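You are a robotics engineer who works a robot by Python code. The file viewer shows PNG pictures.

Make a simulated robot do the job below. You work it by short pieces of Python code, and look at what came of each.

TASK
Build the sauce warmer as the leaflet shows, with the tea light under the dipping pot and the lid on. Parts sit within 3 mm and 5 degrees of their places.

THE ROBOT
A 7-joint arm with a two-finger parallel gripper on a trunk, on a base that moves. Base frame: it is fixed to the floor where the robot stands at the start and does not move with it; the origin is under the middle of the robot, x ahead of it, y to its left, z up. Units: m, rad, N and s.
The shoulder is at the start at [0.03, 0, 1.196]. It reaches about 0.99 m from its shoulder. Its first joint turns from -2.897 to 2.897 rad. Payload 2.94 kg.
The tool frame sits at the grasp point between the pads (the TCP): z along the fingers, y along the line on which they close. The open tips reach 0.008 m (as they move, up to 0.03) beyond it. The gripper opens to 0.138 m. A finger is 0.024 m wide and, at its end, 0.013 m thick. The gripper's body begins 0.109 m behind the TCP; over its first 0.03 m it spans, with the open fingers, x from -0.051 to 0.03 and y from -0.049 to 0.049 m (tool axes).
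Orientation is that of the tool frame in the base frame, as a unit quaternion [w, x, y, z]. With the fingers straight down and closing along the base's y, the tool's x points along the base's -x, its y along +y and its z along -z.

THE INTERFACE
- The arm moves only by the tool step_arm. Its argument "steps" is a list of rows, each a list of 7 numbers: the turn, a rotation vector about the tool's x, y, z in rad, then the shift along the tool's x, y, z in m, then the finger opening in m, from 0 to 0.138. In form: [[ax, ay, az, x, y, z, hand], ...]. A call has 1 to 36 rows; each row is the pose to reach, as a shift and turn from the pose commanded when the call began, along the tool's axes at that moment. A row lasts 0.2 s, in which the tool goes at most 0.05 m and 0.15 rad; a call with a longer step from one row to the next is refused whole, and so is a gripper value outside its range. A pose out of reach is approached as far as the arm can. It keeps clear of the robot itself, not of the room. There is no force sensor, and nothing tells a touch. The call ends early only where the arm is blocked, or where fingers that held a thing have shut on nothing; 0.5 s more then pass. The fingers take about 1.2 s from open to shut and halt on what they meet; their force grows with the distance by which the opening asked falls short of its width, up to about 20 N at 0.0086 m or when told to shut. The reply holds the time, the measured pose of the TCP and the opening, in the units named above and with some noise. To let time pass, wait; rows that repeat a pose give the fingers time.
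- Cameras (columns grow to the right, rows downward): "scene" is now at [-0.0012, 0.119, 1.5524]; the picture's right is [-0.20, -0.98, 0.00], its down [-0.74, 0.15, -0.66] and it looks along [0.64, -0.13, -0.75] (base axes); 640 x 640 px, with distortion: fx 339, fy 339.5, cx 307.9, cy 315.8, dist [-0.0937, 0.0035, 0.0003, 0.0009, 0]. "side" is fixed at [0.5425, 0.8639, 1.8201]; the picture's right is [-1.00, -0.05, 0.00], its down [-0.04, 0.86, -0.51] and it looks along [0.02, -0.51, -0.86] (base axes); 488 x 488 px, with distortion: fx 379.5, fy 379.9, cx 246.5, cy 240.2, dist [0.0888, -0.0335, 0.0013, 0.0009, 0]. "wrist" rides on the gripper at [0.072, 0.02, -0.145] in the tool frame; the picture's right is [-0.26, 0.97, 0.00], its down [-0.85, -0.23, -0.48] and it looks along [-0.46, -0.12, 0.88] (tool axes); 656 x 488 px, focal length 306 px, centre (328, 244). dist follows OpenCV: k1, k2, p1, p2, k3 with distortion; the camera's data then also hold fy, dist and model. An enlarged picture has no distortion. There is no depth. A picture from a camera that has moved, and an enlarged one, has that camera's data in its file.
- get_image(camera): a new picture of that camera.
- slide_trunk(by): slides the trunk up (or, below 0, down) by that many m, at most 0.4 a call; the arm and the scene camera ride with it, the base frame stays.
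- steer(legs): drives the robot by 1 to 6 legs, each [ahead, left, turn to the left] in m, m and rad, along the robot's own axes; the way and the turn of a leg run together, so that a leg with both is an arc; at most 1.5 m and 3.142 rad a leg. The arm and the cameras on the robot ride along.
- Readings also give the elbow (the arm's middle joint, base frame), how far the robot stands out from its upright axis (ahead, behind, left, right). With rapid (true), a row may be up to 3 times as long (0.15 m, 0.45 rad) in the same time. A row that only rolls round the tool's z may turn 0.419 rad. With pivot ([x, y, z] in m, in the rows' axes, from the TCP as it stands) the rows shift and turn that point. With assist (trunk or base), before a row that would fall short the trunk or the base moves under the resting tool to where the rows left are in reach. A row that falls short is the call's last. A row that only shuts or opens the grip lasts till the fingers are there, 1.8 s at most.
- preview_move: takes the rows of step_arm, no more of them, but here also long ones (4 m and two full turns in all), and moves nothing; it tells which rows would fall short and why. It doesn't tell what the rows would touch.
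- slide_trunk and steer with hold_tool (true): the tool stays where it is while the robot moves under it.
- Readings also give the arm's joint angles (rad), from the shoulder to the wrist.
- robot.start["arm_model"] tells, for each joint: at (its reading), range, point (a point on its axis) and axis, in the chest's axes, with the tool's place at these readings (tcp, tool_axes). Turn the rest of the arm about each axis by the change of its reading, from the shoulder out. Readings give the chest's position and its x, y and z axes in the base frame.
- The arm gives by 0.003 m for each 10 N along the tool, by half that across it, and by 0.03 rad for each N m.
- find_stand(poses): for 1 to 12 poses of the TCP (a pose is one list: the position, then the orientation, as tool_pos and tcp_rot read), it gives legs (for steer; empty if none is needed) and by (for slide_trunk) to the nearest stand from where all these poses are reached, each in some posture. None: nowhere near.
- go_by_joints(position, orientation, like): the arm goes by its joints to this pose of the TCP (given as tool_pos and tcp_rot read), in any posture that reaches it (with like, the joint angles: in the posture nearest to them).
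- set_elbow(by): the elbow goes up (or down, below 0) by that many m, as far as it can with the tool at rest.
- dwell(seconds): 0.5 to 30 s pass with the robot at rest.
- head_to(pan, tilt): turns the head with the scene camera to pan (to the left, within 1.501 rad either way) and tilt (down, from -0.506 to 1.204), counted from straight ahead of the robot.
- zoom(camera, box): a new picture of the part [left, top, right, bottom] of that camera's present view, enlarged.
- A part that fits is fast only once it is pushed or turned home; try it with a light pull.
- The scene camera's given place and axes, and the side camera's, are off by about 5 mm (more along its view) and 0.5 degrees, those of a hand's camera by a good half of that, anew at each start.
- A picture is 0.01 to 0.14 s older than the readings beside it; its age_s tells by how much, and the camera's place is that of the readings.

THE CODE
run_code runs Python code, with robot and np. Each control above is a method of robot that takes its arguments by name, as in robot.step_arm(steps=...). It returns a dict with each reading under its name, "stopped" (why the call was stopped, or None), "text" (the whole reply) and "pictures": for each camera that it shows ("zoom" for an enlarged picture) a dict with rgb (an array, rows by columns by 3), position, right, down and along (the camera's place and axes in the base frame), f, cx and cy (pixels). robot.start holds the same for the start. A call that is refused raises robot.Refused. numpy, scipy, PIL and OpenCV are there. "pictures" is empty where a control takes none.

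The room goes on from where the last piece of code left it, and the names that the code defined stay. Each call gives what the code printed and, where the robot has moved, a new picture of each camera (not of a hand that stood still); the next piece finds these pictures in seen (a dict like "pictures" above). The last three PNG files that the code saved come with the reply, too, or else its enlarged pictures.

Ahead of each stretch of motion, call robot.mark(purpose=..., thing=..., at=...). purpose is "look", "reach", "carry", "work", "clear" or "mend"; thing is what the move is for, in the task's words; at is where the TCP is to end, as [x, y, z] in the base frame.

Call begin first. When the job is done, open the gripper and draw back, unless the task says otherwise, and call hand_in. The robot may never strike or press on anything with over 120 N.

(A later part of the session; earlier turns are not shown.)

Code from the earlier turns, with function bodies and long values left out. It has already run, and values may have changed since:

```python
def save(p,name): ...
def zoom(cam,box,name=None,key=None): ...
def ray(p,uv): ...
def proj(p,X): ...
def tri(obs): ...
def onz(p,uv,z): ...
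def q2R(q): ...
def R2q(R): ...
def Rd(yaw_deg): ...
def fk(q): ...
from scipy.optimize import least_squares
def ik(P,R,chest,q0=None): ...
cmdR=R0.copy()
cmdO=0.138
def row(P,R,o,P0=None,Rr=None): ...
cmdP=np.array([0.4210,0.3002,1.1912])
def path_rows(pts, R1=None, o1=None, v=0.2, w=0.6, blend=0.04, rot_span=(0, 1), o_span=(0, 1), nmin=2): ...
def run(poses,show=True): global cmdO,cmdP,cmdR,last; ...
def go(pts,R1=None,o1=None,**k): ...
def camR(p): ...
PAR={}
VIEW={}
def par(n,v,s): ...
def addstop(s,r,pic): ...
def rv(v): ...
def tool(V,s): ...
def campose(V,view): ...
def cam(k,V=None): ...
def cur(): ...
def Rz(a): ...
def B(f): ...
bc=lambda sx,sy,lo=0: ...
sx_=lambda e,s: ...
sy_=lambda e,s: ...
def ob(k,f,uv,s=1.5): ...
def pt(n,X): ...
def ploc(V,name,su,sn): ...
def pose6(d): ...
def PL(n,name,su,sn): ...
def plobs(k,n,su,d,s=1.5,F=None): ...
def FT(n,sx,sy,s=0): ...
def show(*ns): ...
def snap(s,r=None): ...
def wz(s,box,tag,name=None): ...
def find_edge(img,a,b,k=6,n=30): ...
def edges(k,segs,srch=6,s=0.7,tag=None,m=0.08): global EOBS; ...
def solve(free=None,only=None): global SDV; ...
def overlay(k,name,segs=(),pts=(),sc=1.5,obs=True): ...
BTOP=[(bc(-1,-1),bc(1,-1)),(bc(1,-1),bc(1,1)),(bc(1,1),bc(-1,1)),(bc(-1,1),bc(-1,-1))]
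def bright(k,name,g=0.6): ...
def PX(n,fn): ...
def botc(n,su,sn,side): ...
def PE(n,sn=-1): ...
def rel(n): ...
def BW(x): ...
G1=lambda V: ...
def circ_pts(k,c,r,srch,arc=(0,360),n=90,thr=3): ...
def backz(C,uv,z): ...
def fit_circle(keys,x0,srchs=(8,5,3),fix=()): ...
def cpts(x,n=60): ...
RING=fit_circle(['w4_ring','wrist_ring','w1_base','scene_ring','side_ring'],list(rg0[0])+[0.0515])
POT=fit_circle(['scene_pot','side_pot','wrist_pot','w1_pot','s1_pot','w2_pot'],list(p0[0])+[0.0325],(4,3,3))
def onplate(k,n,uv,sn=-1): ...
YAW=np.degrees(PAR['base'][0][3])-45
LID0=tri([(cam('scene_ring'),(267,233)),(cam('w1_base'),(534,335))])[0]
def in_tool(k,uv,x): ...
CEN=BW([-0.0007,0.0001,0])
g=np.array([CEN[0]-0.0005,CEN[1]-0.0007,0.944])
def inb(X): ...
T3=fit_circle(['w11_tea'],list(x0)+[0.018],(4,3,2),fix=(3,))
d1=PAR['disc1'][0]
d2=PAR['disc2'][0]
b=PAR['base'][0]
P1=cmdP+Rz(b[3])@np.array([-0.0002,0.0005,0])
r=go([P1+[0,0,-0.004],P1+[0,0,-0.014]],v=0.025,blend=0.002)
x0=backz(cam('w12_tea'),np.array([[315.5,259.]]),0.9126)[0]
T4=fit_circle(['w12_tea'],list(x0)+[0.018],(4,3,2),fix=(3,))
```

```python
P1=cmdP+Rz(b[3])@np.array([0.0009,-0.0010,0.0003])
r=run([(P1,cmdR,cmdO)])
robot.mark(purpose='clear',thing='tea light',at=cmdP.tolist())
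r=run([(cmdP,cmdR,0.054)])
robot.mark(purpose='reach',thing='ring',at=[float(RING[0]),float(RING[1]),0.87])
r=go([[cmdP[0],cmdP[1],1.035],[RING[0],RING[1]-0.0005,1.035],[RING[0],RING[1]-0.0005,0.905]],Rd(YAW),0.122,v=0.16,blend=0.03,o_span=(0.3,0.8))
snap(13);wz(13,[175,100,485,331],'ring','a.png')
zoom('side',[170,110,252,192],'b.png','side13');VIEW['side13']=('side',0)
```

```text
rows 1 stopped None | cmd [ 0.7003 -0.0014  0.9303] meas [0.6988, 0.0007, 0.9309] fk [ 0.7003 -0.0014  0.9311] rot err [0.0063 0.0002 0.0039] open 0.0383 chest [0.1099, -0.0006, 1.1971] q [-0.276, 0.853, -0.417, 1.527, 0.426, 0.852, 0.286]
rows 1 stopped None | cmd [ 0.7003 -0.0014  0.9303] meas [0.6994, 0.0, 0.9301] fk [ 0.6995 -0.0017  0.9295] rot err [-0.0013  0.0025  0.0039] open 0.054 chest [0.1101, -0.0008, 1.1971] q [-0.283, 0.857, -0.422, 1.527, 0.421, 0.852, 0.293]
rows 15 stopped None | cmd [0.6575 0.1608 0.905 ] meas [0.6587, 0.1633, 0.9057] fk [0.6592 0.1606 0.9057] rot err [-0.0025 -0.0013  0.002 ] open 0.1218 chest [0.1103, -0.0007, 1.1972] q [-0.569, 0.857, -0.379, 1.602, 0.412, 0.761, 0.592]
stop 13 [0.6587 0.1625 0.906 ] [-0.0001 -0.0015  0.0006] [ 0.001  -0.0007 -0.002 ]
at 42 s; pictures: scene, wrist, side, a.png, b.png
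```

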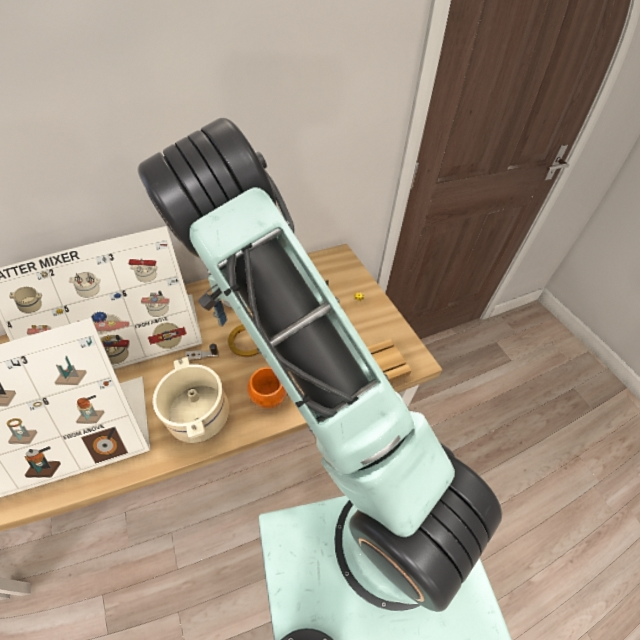

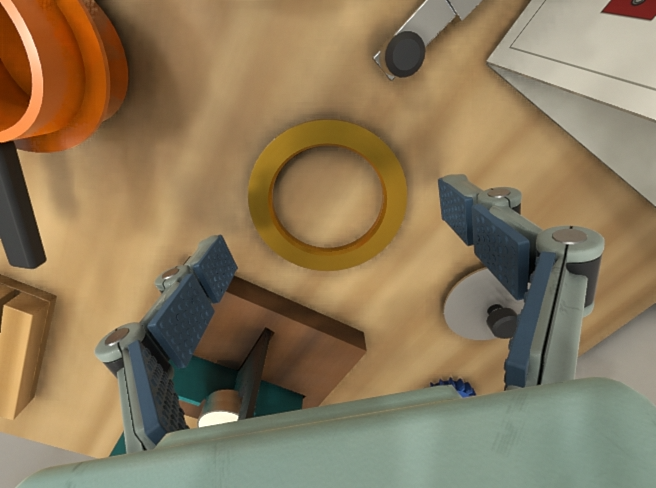

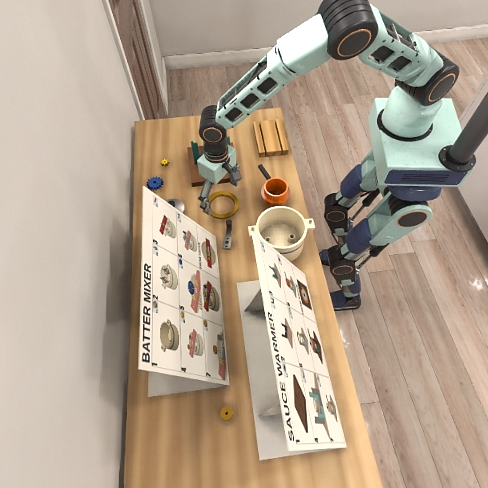

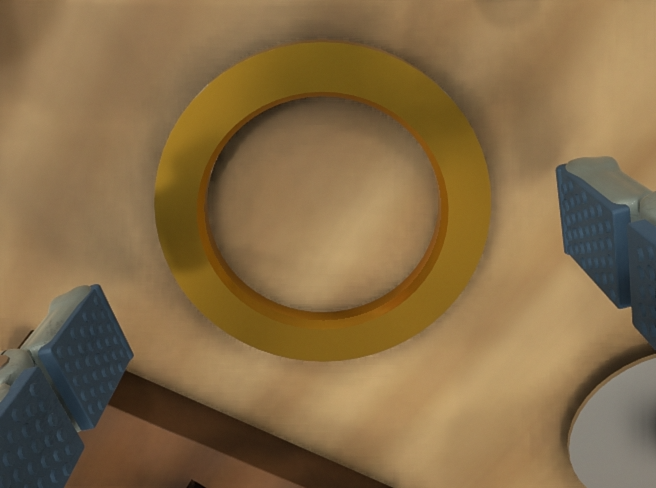

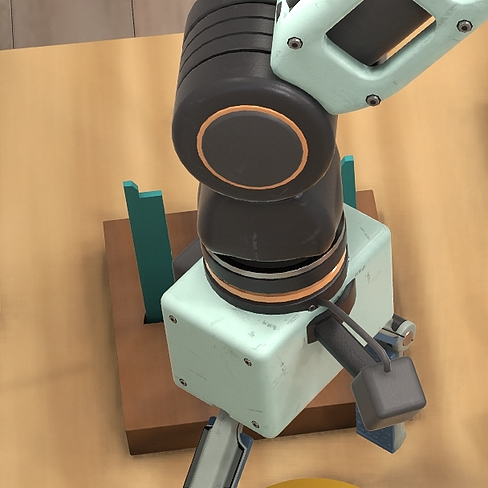

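```python
wz(13,[430,255,550,345],'lid');wz(13,[0,0,360,270],'pot');wz(13,[180,270,400,434],'base')
R13=fit_circle(['w13_ring'],RING,(5,3,2),fix=(3,));Pt,Rt=tool(cur(),13);print('ring - tool',R13[:3]-Pt,'tool',Pt,'cmd',cmdP)
oo=np.array([0.1383,0.120,0.0606,0.0383]);dd=np.array([0,0.0077,0.0204,0.0215])
ext=lambda o,p: p[0]*(np.sqrt(1-((o/2-p[1])/p[0])**2)-np.sqrt(1-((0.1383/2-p[1])/p[0])**2))
so=least_squares(lambda p:ext(oo,p)-dd,[0.09,0.01]);print(so.x,so.fun);EXT=so.x
tip=lambda o:0.008+ext(o,EXT)
print([(o,round(tip(o),4)) for o in (0.122,0.104,0.09,0.072,0.04,0.021)])
overlay('w13_base','a.png',BTOP+[(bc(-1,1,1),bc(1,1,1))])
```

```text
circle [0.6574 0.1615 0.8566 0.0519] med res mm 0.006 [89]
ring - tool [-0.0013 -0.0011 -0.0494] tool [0.6587 0.1625 0.906 ] cmd [0.6575 0.1608 0.905 ]
[0.074  0.0169] [ 0.      0.     -0.0001  0.    ]
[(0.122, np.float64(0.015)), (0.104, np.float64(0.0207)), (0.09, np.float64(0.024)), (0.072, np.float64(0.0271)), (0.04, np.float64(0.0295)), (0.021, np.float64(0.0293))]
at 42 s; pictures: a.png
```

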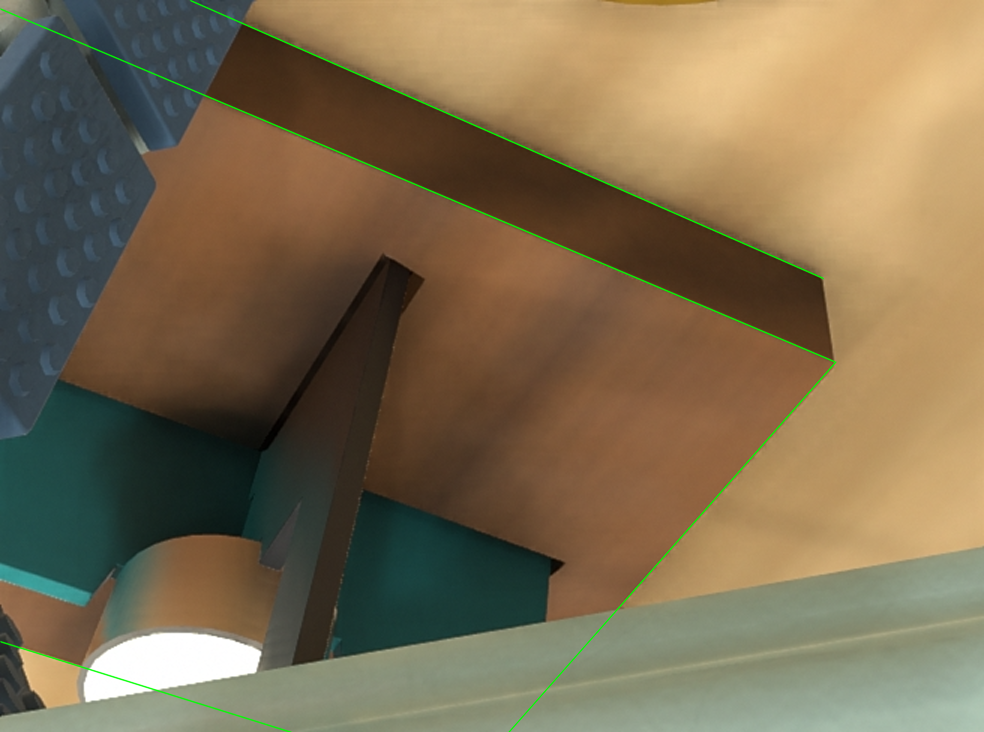

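```python
g=cmdP+[-0.0007,-0.0014,-0.0355]
robot.mark(purpose='reach',thing='ring',at=g.tolist())
r=go([g],v=0.06)
r=run([(cmdP,cmdR,0.094)])
snap(14);wz(14,[175,100,485,331],'ring','a.png')
R14=fit_circle(['w14_ring'],R13,(8,4,2),fix=(3,));Pt,Rt=tool(cur(),14);print('ring in tool',Rt.T@(R14[:3]-Pt))
```

```text
rows 6 stopped None | cmd [0.6568 0.1594 0.8695] meas [0.6575, 0.1618, 0.8692] fk [0.6568 0.1606 0.8688] rot err [-0.0006 -0.0019  0.002 ] open 0.1218 chest [0.1092, 0.0006, 1.1951] q [-0.56, 0.922, -0.368, 1.6, 0.456, 0.703, 0.559]
rows 1 stopped None | cmd [0.6568 0.1594 0.8695] meas [0.6567, 0.1607, 0.8731] fk [0.6565 0.1607 0.8714] rot err [-0.0006 -0.0019  0.002 ] open 0.102 chest [0.1093, 0.0003, 1.1954] q [-0.562, 0.918, -0.37, 1.6, 0.454, 0.709, 0.56]
stop 14 [0.6569 0.1608 0.8733] [0.0004 0.0003 0.0004] [-0.0007 -0.0015 -0.0002]
  circle [0.657  0.1605 0.8569 0.0519] med res mm 0.055 [79]
ring in tool [-0.0002 -0.0002  0.0164]
at 44 s; pictures: scene, wrist, side, a.png
```

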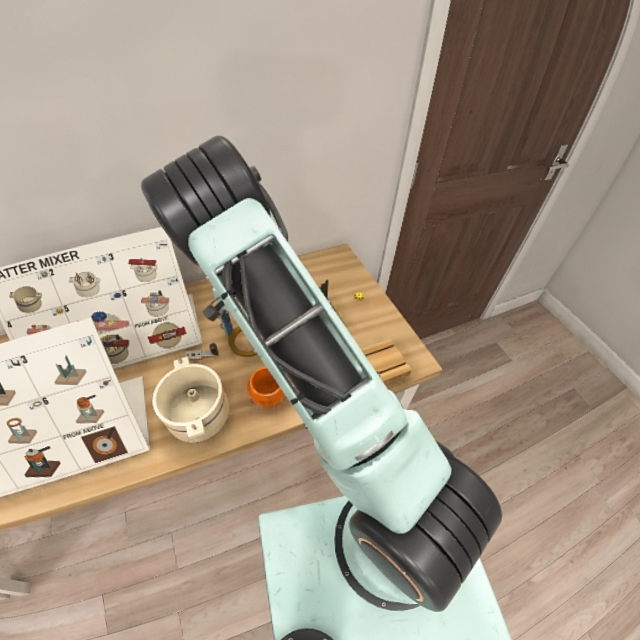

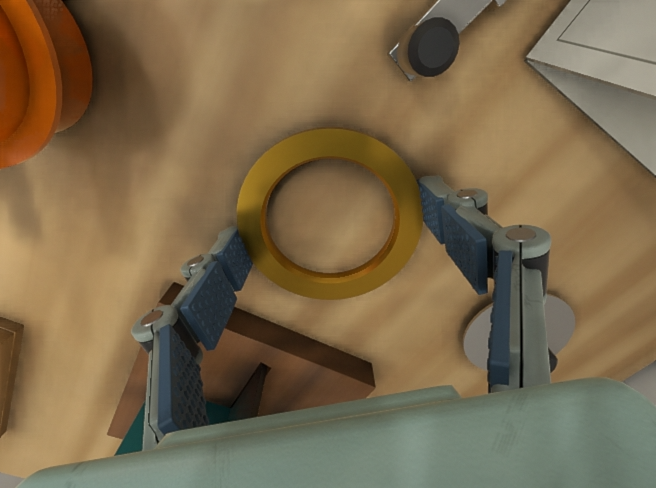

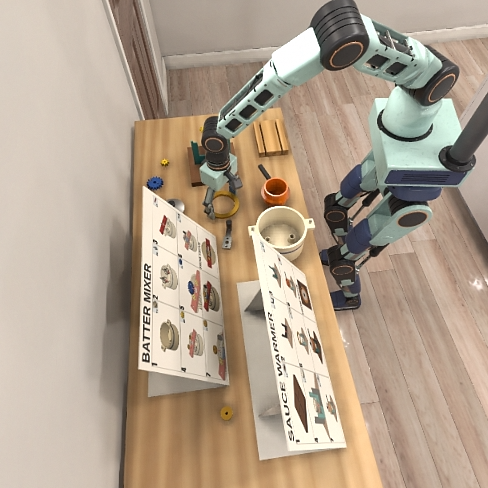

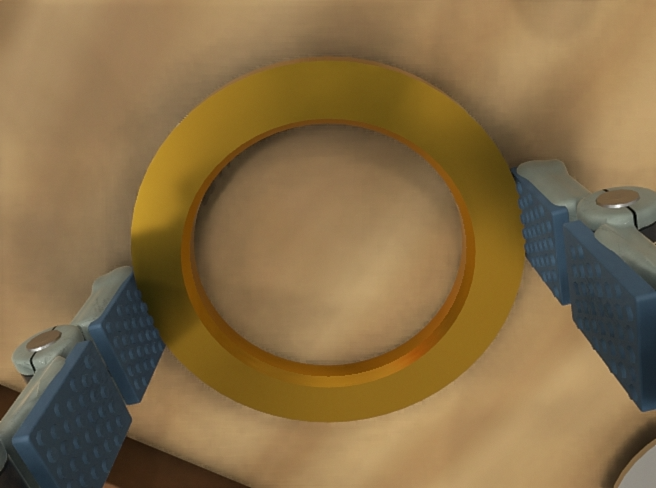

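```python
wz(14,[175,205,285,287],'tipR','a.png');wz(14,[395,155,505,237],'tipL','b.png');zoom('side',[180,160,262,242],'c.png','side14');VIEW['side14']=('side',0)
wz(14,[450,280,590,384],'lid');wz(14,[0,0,230,171],'pot')
print(in_tool('w14_ring',(43,341),d1[0]),in_tool('w14_ring',(617,197),d1[0]),d1)
```

```text
[ 0.0131 -0.0637 -0.0148] [ 0.0131  0.0638 -0.014 ] [ 0.0131  0.0818 -0.028 ]
at 44 s; pictures: a.png, b.png, c.png
```

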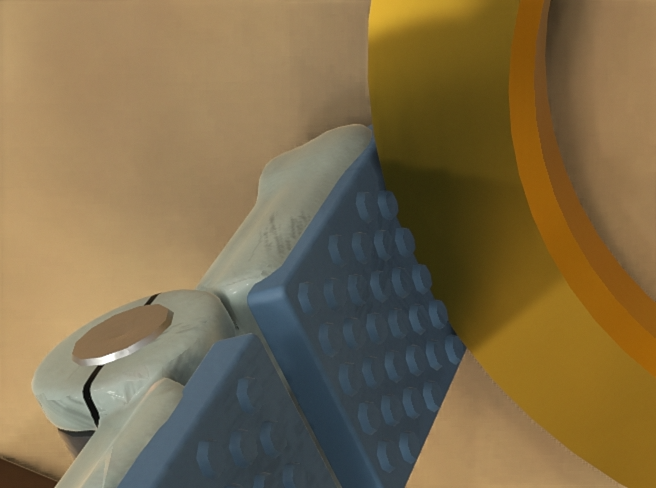

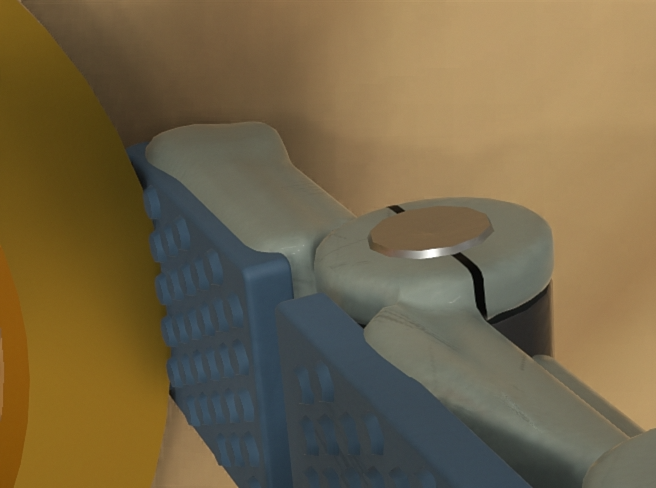

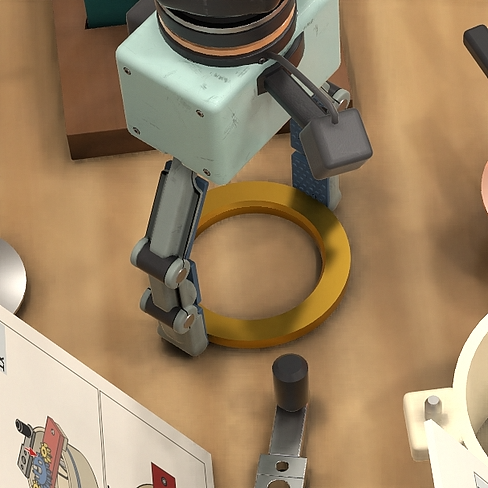

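```python
CEN=BW([-0.0009,0.0001,0]);g=np.array([CEN[0]-0.0003,CEN[1]-0.0003,1.003])
robot.mark(purpose='carry',thing='ring',at=[float(g[0]),float(g[1]),0.9855])
r=go([[cmdP[0],cmdP[1],1.035],[g[0],g[1],1.035],g],v=0.12,blend=0.03)
snap(15);wz(15,[175,100,485,331],'ring','a.png');wz(15,[120,0,540,312],'base')
zoom('side',[170,110,252,192],'b.png','side15');VIEW['side15']=('side',0)
```

```text
rows 18 stopped None | cmd [ 0.6996 -0.0007  1.003 ] meas [0.7002, 0.0005, 1.0029] fk [ 0.7005 -0.0009  1.0034] rot err [-0.0006 -0.0019  0.002 ] open 0.102 chest [0.1106, -0.0002, 1.1959] q [-0.319, 0.74, -0.478, 1.506, 0.379, 0.986, 0.323]
stop 15 [0.7004 0.0008 1.0035] [0.0004 0.0007 0.0011] [-0.0015 -0.0022 -0.0019]
at 48 s; pictures: scene, wrist, side, a.png, b.png
```

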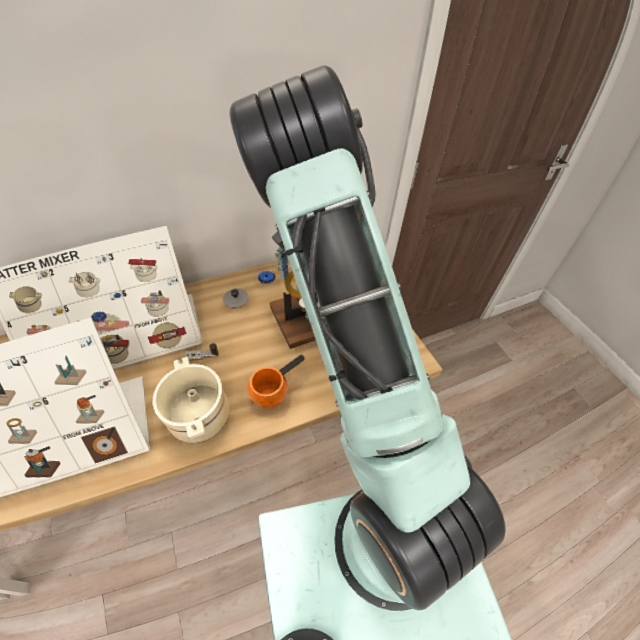

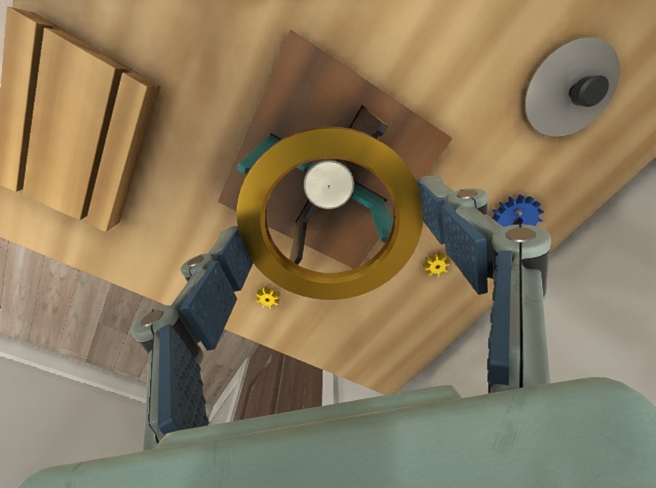

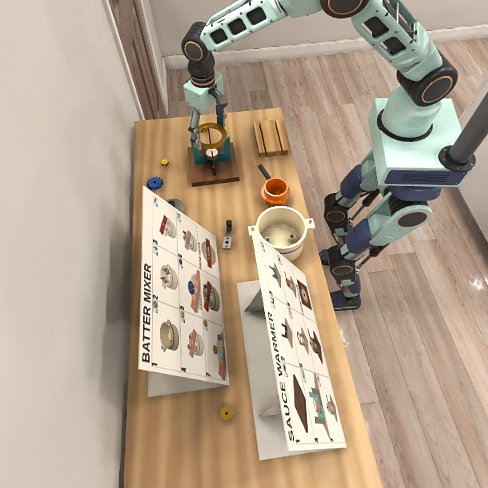

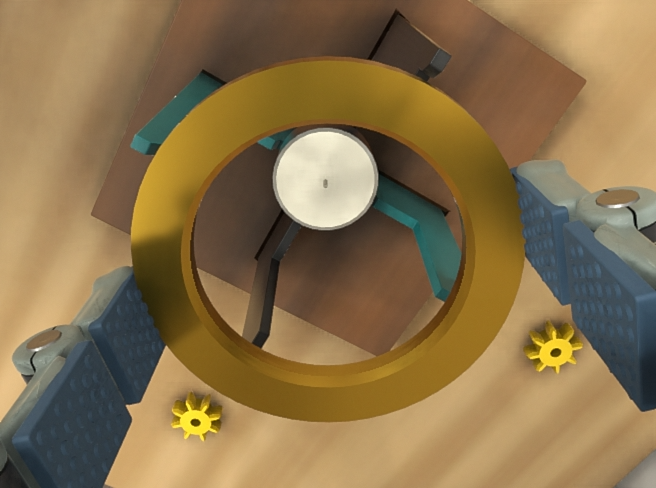

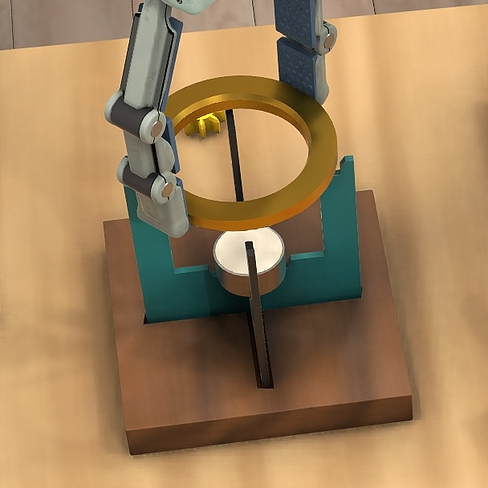

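```python
wz(15,[495,28,650,144],'lid');wz(15,[274,143,384,225],'tea')
G2=lambda V:V['gear2']
ob('w15_ring',G1,(196,422.5),1);ob('w15_ring',G2,(556,352.5),1);ob('w15_ring',bc(-1,-1),(90,214.5));ob('w15_ring',bc(1,1),(587,80))
print(edges('w15_base',BTOP,3,tag='base'),edges('w15_ring',[(bc(-1,-1),bc(1,-1),(0.42,0.8)),(bc(1,-1),bc(1,1),(0.72,0.97)),(bc(-1,1),bc(-1,-1),(0.3,0.55))],3,tag='base'))
solve(['stop15'],['w15_base','w15_ring']);show('stop15')
Pt,Rt=tool(cur(),15)
R15=fit_circle(['w15_ring'],list(Pt+Rt@[0,0,0.0164])+[0.0519],(5,3,2),fix=(3,));print('ring',inb(R15),'in tool',Rt.T@(R15[:3]-Pt))
T5=fit_circle(['w15_tea'],list(BW([-0.001,0.0005,0.044]))+[0.018],(6,3,2),fix=(3,));print('tea',inb(T5))
overlay('w15_base','a.png',BTOP,pts=cpts(R15)+cpts(T5));overlay('side15','b.png',BTOP,pts=cpts(R15)+cpts(R15-[0,0,0.008,0])+cpts(T5),sc=2)
```

```text
4 3
rms 0.41 4 7
stop15 [-0.0003 -0.0006 -0.0001 -0.0004  0.0002  0.0004] +- [0.0002 0.0002 0.0003 0.001  0.001  0.0008]
  circle [ 0.7001 -0.0001  0.9871  0.0519] med res mm 0.037 [78]
ring [ -0.6   0.4 118.5] in tool [-0.0002 -0.0002  0.0162]
  circle [ 0.6997 -0.0002  0.9131  0.018 ] med res mm 0.032 [90]
tea [-1.1  0.3 44.4]
at 48 s; pictures: a.png, b.png
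```

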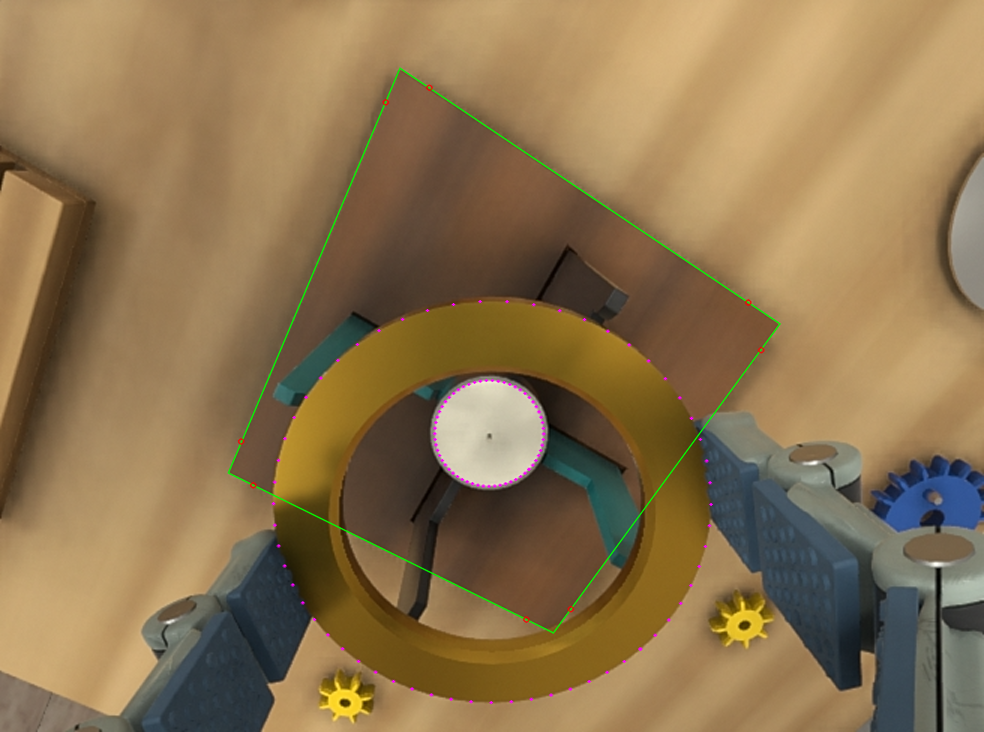

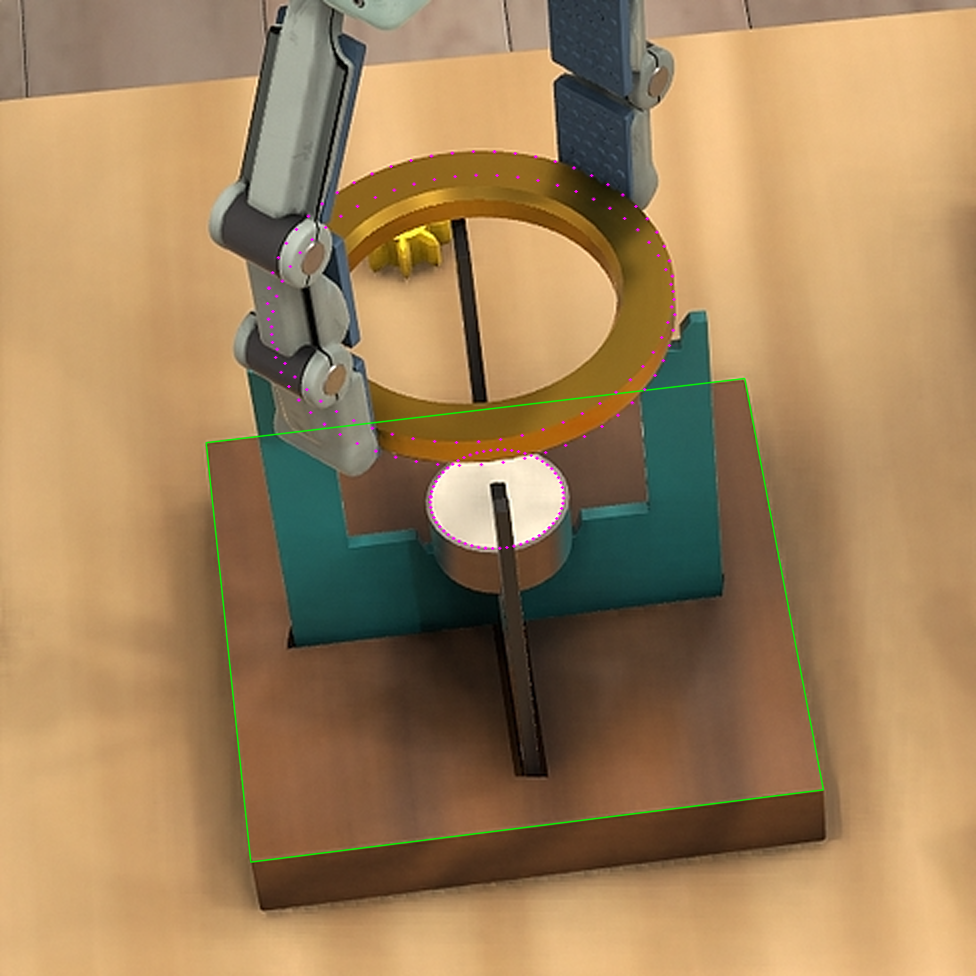

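```python
P1=cmdP+Rz(b[3])@np.array([0.0003,-0.0008,0])
robot.mark(purpose='carry',thing='ring',at=(P1+[0,0,-0.0195]).tolist())
r=go([P1+[0,0,-0.005],P1+[0,0,-0.0195]],v=0.025,blend=0.002)
snap(16);wz(16,[175,100,485,331],'ring','a.png');wz(16,[120,0,540,312],'base')
print(edges('w16_base',BTOP,3,tag='base'));solve(['stop16'],['w16_base'])
Pt,Rt=tool(cur(),16)
R16=fit_circle(['w16_ring'],list(Pt+Rt@[0,0,0.0164])+[0.0519],(5,3,2),fix=(3,));print('ring',inb(R16),'in tool',Rt.T@(R16[:3]-Pt))
zoom('side',[170,110,252,192],None,'side16');VIEW['side16']=('side',0);overlay('side16','b.png',sc=2)
```

```text
rows 7 stopped None | cmd [ 0.7    -0.0014  0.9835] meas [0.6999, -0.0003, 0.9862] fk [ 0.7014 -0.0025  0.9863] rot err [-0.0006 -0.0019  0.002 ] open 0.102 chest [0.1103, -0.0002, 1.196] q [-0.309, 0.766, -0.466, 1.513, 0.389, 0.951, 0.314]
stop 16 [ 0.7004 -0.0003  0.9868] [0.001  0.0001 0.0013] [-0.002  -0.0007 -0.001 ]
4
rms 0.79 0 4
  circle [ 0.7006 -0.0011  0.9699  0.0519] med res mm 0.049 [81]
ring [ -0.4  -0.7 101.3] in tool [-0.0001 -0.0002  0.0162]
at 50 s; pictures: scene, wrist, side, a.png, b.png
```

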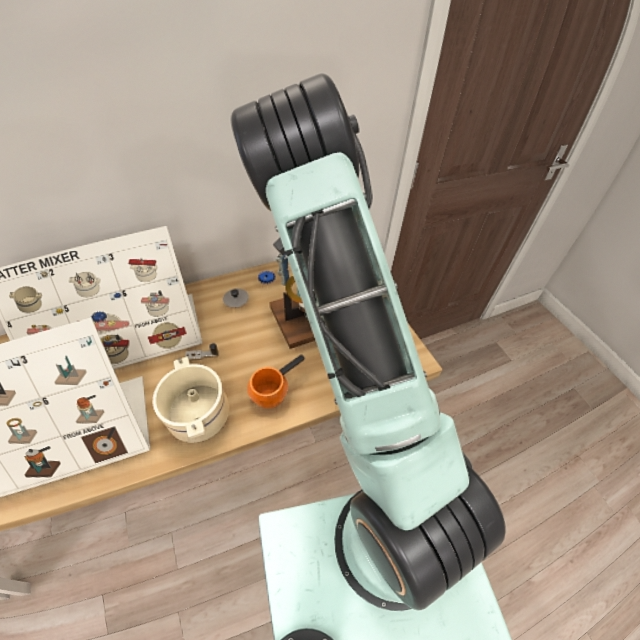

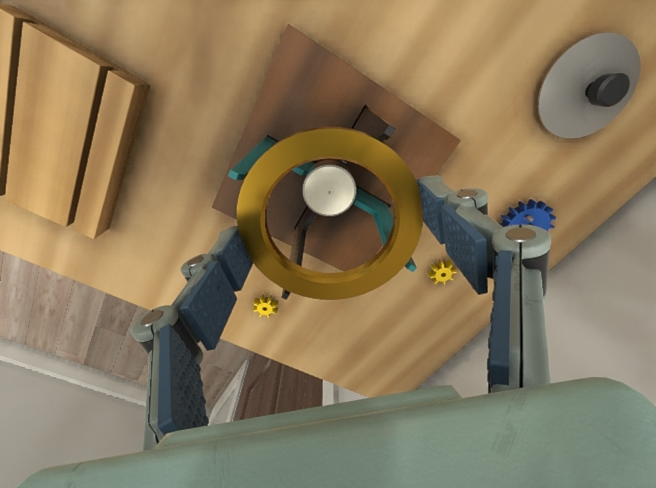

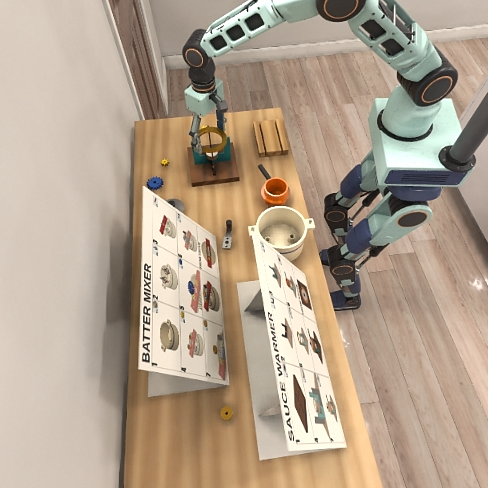

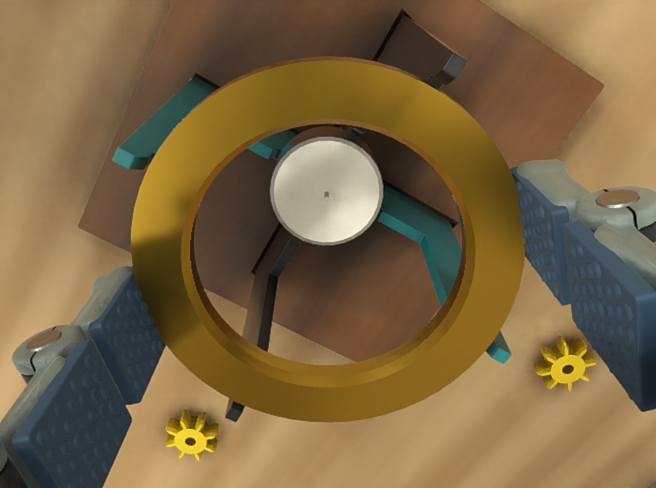

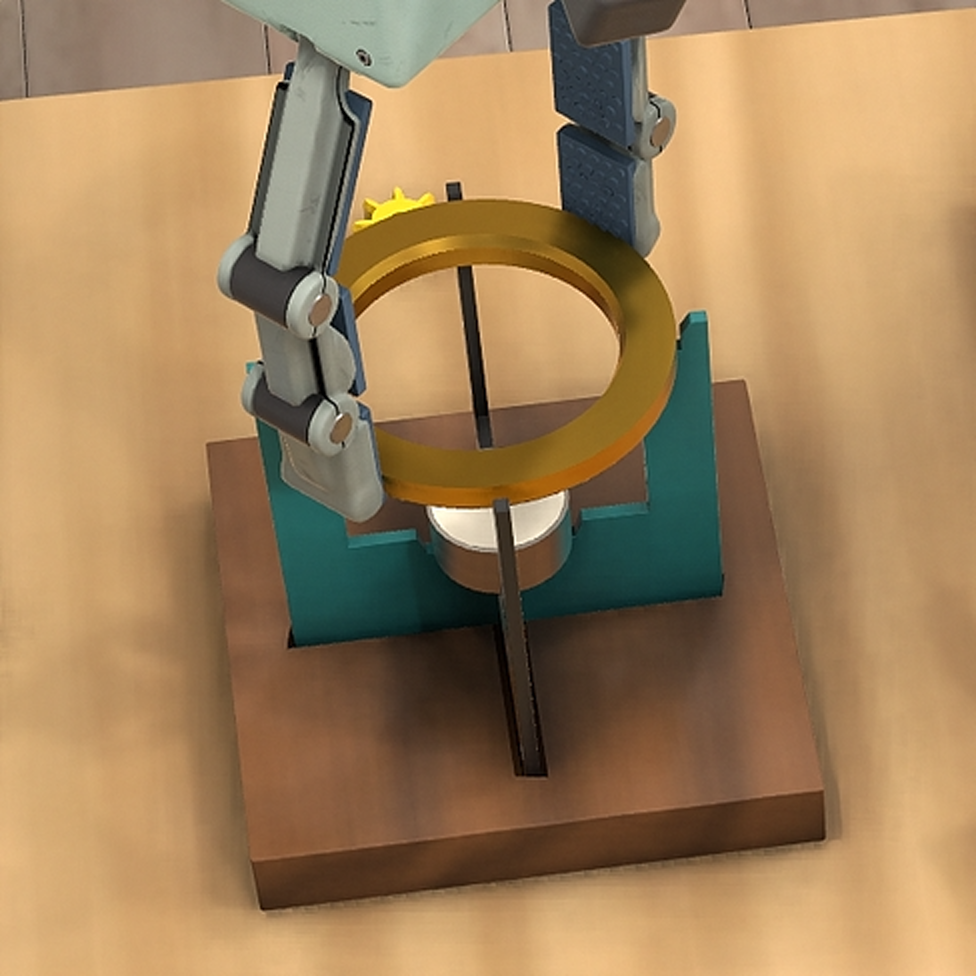

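```python
zoom('scene',[220,325,326,431],None,'s16_pot');VIEW['s16_pot']=('scene',1);zoom('side',[230,145,312,227],None,'side16_pot');VIEW['side16_pot']=('side',0)
ks=['s16_pot','side16_pot','wrist_pot','w1_pot','w2_pot','w13_pot','w7_pot']
POT=fit_circle(ks,POT,(3,2));POTo=fit_circle(ks,list(POT[:3])+[0.036],(3,2))
FL=fit_circle(ks,[POT[0],POT[1],0.884,0.045],(6,4,2))
print(tri([(cam('scene_pot'),(540,243)),(cam('side_pot'),(182,119))]))
overlay('w13_pot','a.png',pts=cpts(POT)+cpts(POTo)+cpts(FL));overlay('s16_pot','b.png',pts=cpts(POT)+cpts(FL))
wz(16,[505,25,656,145],'lid')
LID=fit_circle(['w15_lid','w16_lid','w13_lid','w14_lid','w11_lid','s1_ring','w1_lid'],list(LID0)+[0.0365],(8,4,2))
overlay('w15_lid','c.png',pts=cpts(LID))
```

```text
circle [0.4926 0.1288 0.9094 0.032 ] med res mm 0.123 [78, 90, 90, 90, 45, 24, 7]
  circle [0.4926 0.1288 0.9094 0.036 ] med res mm 0.144 [85, 90, 89, 88, 44, 25, 11]
  circle [0.4926 0.1288 0.8854 0.045 ] med res mm 0.16 [61, 69, 59, 59, 35, 30, 21]
(array([0.5438, 0.0393, 0.9054]), array([0.0001, 0.0001]))
  circle [0.8107 0.1833 0.855  0.0376] med res mm 0.198 [76, 71, 34, 13, 48, 86, 85]
at 50 s; pictures: a.png, b.png, c.png
```

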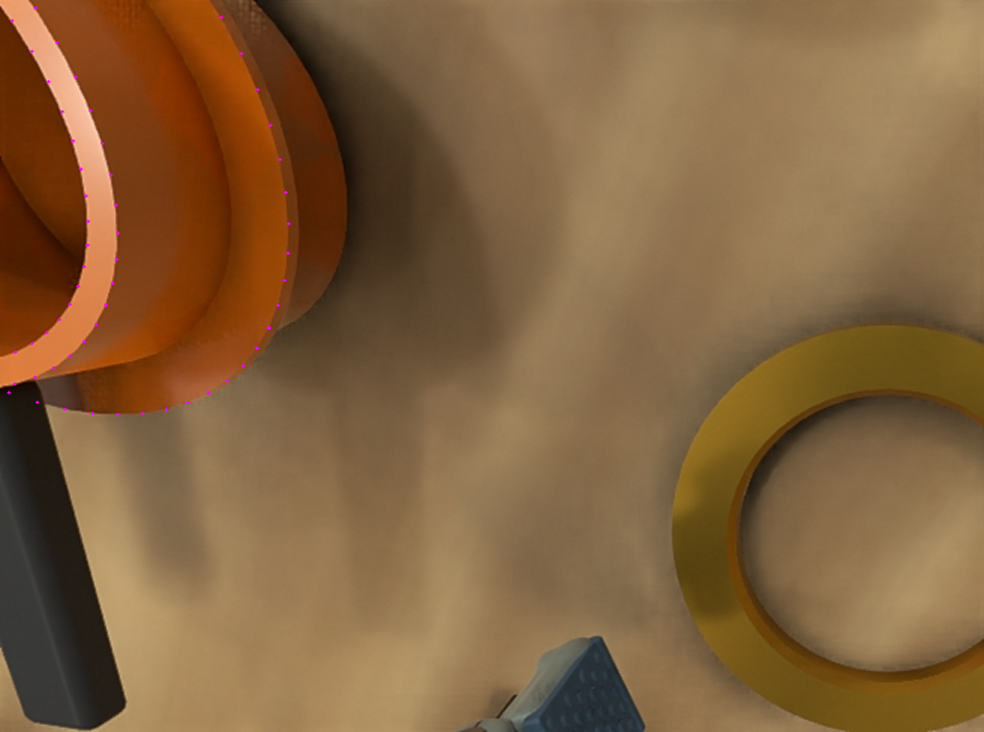

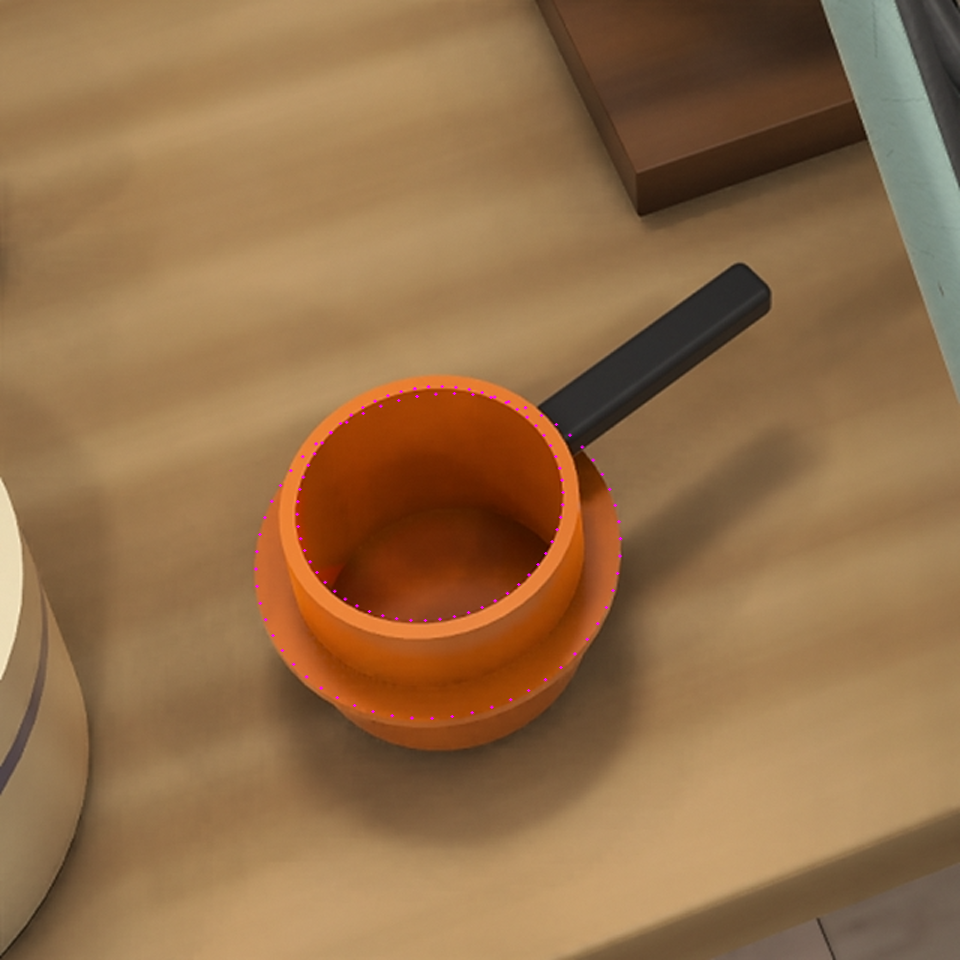

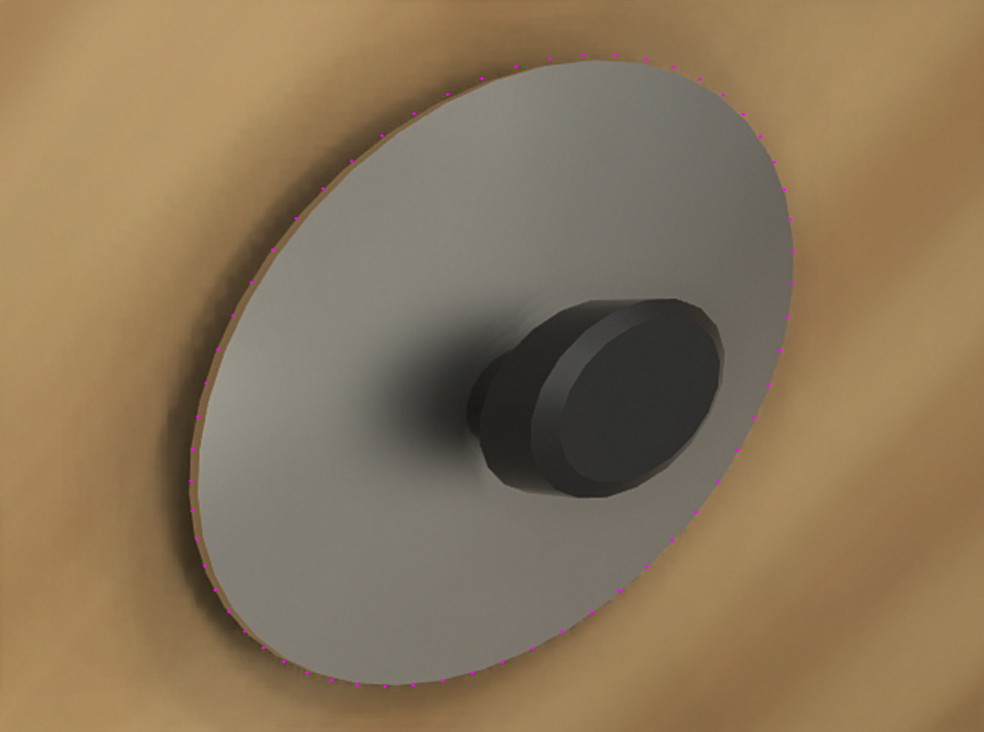

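```python
robot.mark(purpose='clear',thing='ring',at=cmdP.tolist())
r=run([(cmdP,cmdR,0.12)])
robot.mark(purpose='reach',thing='dipping pot',at=[float(POT[0]),float(POT[1]),0.922])
r=go([[cmdP[0],cmdP[1],1.04],[POT[0]+0.0005,POT[1]-0.001,1.04],[POT[0]+0.0005,POT[1]-0.001,0.955]],Rd(-60.2),0.096,v=0.16,blend=0.03,rot_span=(0.2,0.8),o_span=(0.3,0.8))
snap(17);wz(17,[160,90,500,343],'pot')
P17=fit_circle(['w17_pot'],POT,(8,4,2),fix=(3,));Pt,Rt=tool(cur(),17);print('pot - tool',P17[:3]-Pt)
overlay('w17_pot','a.png',pts=cpts(P17))
zoom('side',[170,110,252,192],None,'side17');VIEW['side17']=('side',0);overlay('side17','b.png',pts=cpts(R16),sc=2)
```

```text
rows 1 stopped None | cmd [ 0.7    -0.0014  0.9835] meas [0.6997, -0.0009, 0.9832] fk [ 0.7004 -0.003   0.9827] rot err [-0.0006 -0.0019  0.002 ] open 0.1195 chest [0.1106, -0.0002, 1.1959] q [-0.307, 0.77, -0.464, 1.517, 0.391, 0.946, 0.312]
rows 15 stopped None | cmd [0.4931 0.1278 0.955 ] meas [0.4932, 0.1269, 0.9535] fk [0.4932 0.126  0.9546] rot err [-0.001  -0.0017  0.0035] open 0.0961 chest [0.1106, -0.0003, 1.1963] q [-0.806, 0.454, -0.524, 2.224, 0.424, 0.559, 1.012]
stop 17 [0.4938 0.1274 0.9546] [0.0012 0.001  0.0021] [ 0.0011 -0.0008 -0.0004]
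  circle [0.4933 0.128  0.9083 0.032 ] med res mm 0.004 [90]
pot - tool [-0.0005  0.0006 -0.0463]
at 54 s; pictures: scene, wrist, side, a.png, b.png
```

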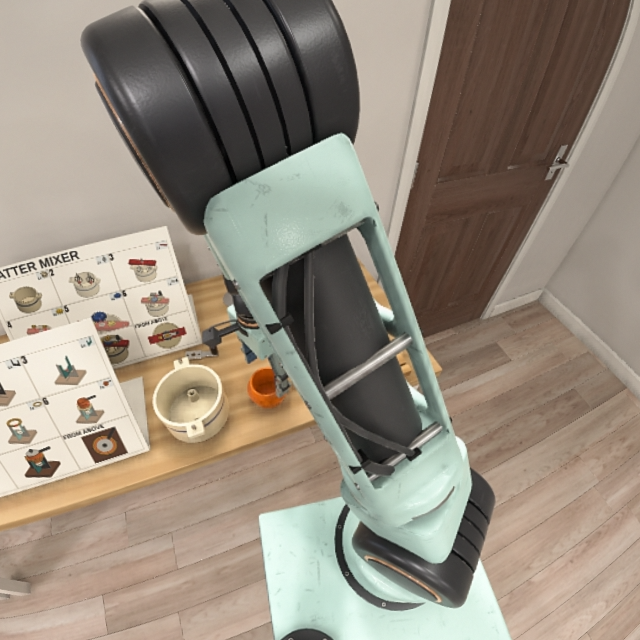

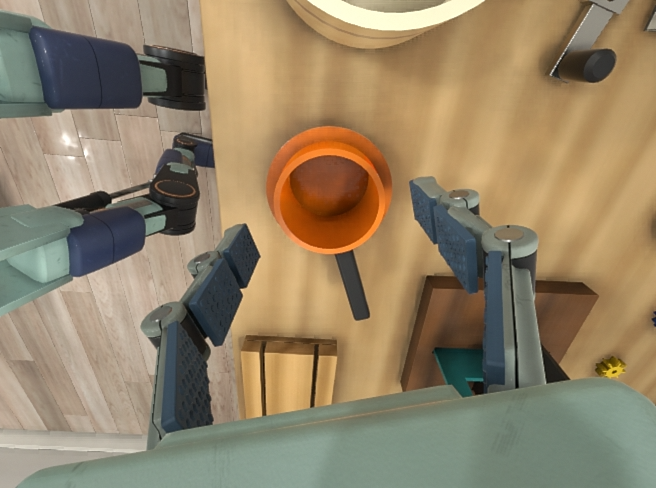

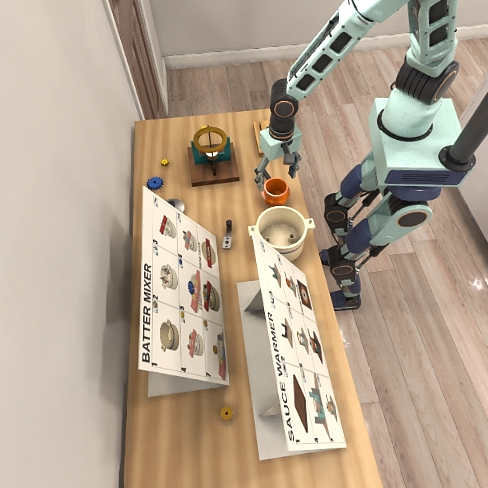

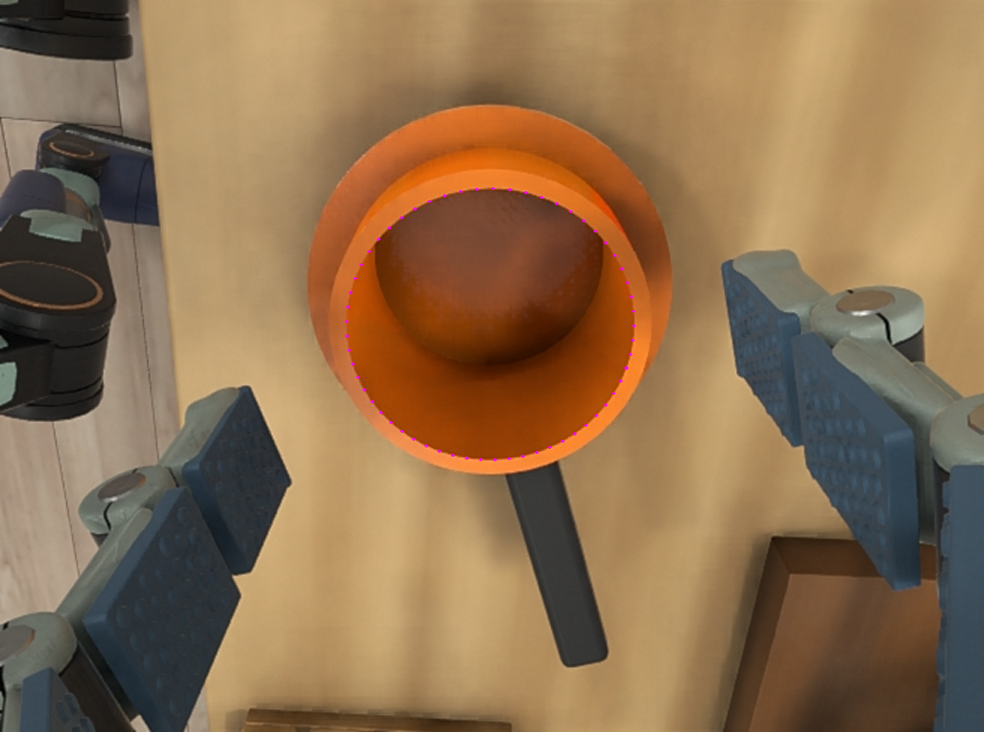

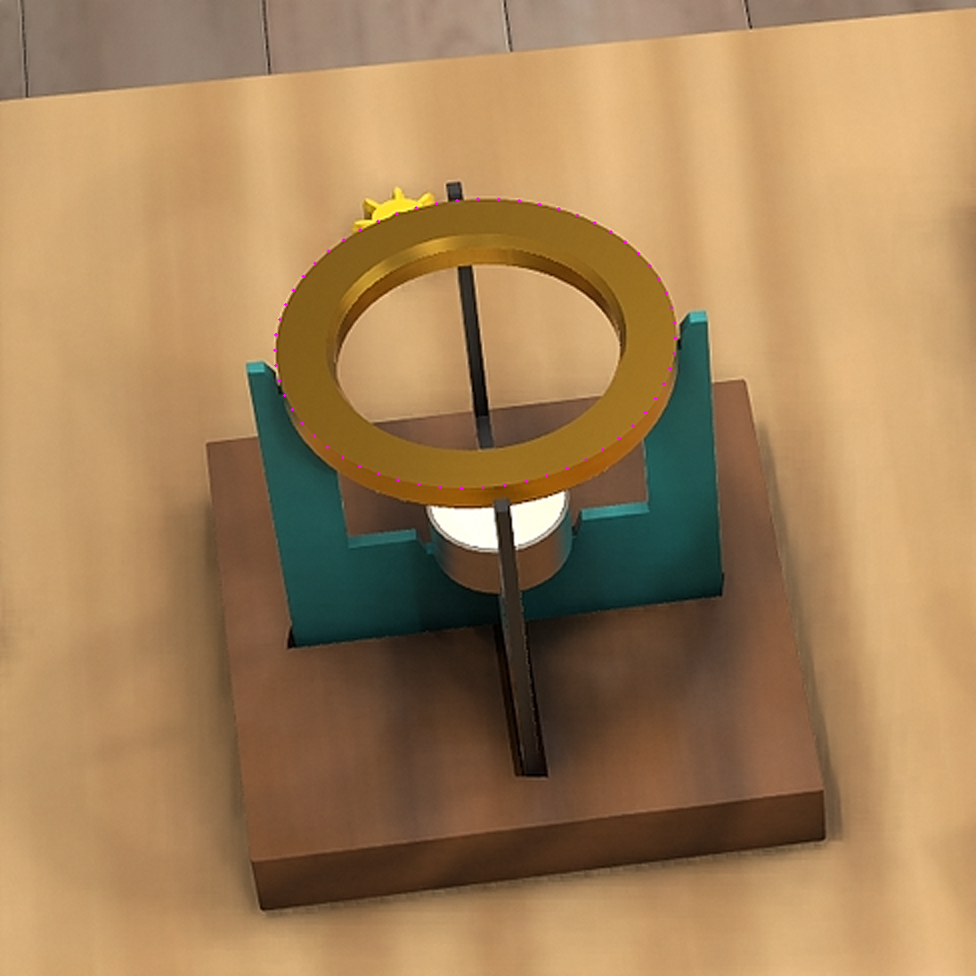

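```python
h=backz(cam('w17_pot'),np.array([[533,469],[585,661]])/1.5,P17[2]-0.004);d=h[1]-P17[:3];hd=np.degrees(np.arctan2(d[1],d[0]));print('handle',hd,h)
assert abs(hd+60.2)<3
g=cmdP+[-0.0003,0.0005,-0.034]
robot.mark(purpose='reach',thing='dipping pot',at=g.tolist())
r=go([g],v=0.07)
r=run([(cmdP,cmdR,0.06)])
assert 0.067<r['opening']<0.075
CEN=BW([-0.0005,-0.0005,0]);g=np.array([CEN[0]-0.0007,CEN[1]-0.0005,1.053])
robot.mark(purpose='carry',thing='dipping pot',at=[float(g[0]),float(g[1]),1.008])
r=go([[cmdP[0],cmdP[1],1.02],[0.56,0.085,1.08],[g[0],g[1],1.08],g],Rd(YAW+(-60.2-hd)),v=0.13,blend=0.035,rot_span=(0.15,0.85))
snap(18);wz(18,[160,90,500,343],'pot','a.png');wz(18,[160,0,500,253],'base')
zoom('side',[165,85,260,180],None,'side18');VIEW['side18']=('side',0);overlay('side18','b.png',sc=2)
```

```text
handle -60.13911434996984 [[0.513  0.095  0.9043]
 [0.5443 0.0392 0.9043]]
rows 4 stopped None | cmd [0.4928 0.1283 0.921 ] meas [0.4933, 0.1276, 0.9212] fk [0.4943 0.1281 0.9214] rot err [-0.002  -0.0035  0.0035] open 0.0961 chest [0.1106, -0.0001, 1.1963] q [-0.742, 0.534, -0.447, 2.225, 0.499, 0.475, 0.948]
rows 1 stopped None | cmd [0.4928 0.1283 0.921 ] meas [0.4932, 0.1276, 0.9213] fk [0.4932 0.1276 0.9211] rot err [-0.0003 -0.0045  0.0035] open 0.0721 chest [0.1106, -0.0002, 1.1963] q [-0.742, 0.534, -0.447, 2.227, 0.499, 0.475, 0.948]
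rows 18 stopped None | cmd [ 0.6997 -0.0014  1.053 ] meas [0.6998, -0.001, 1.053] fk [ 0.7008 -0.0015  1.0532] rot err [ 0.0013 -0.0025 -0.0032] open 0.0721 chest [0.1107, -0.0002, 1.1956] q [-0.347, 0.681, -0.531, 1.464, 0.37, 1.093, 0.333]
stop 18 [ 0.6999 -0.0002  1.0535] [0.0002 0.0015 0.0011] [ 0.0019 -0.001   0.0017]
at 60 s; pictures: scene, wrist, side, a.png, b.png
```

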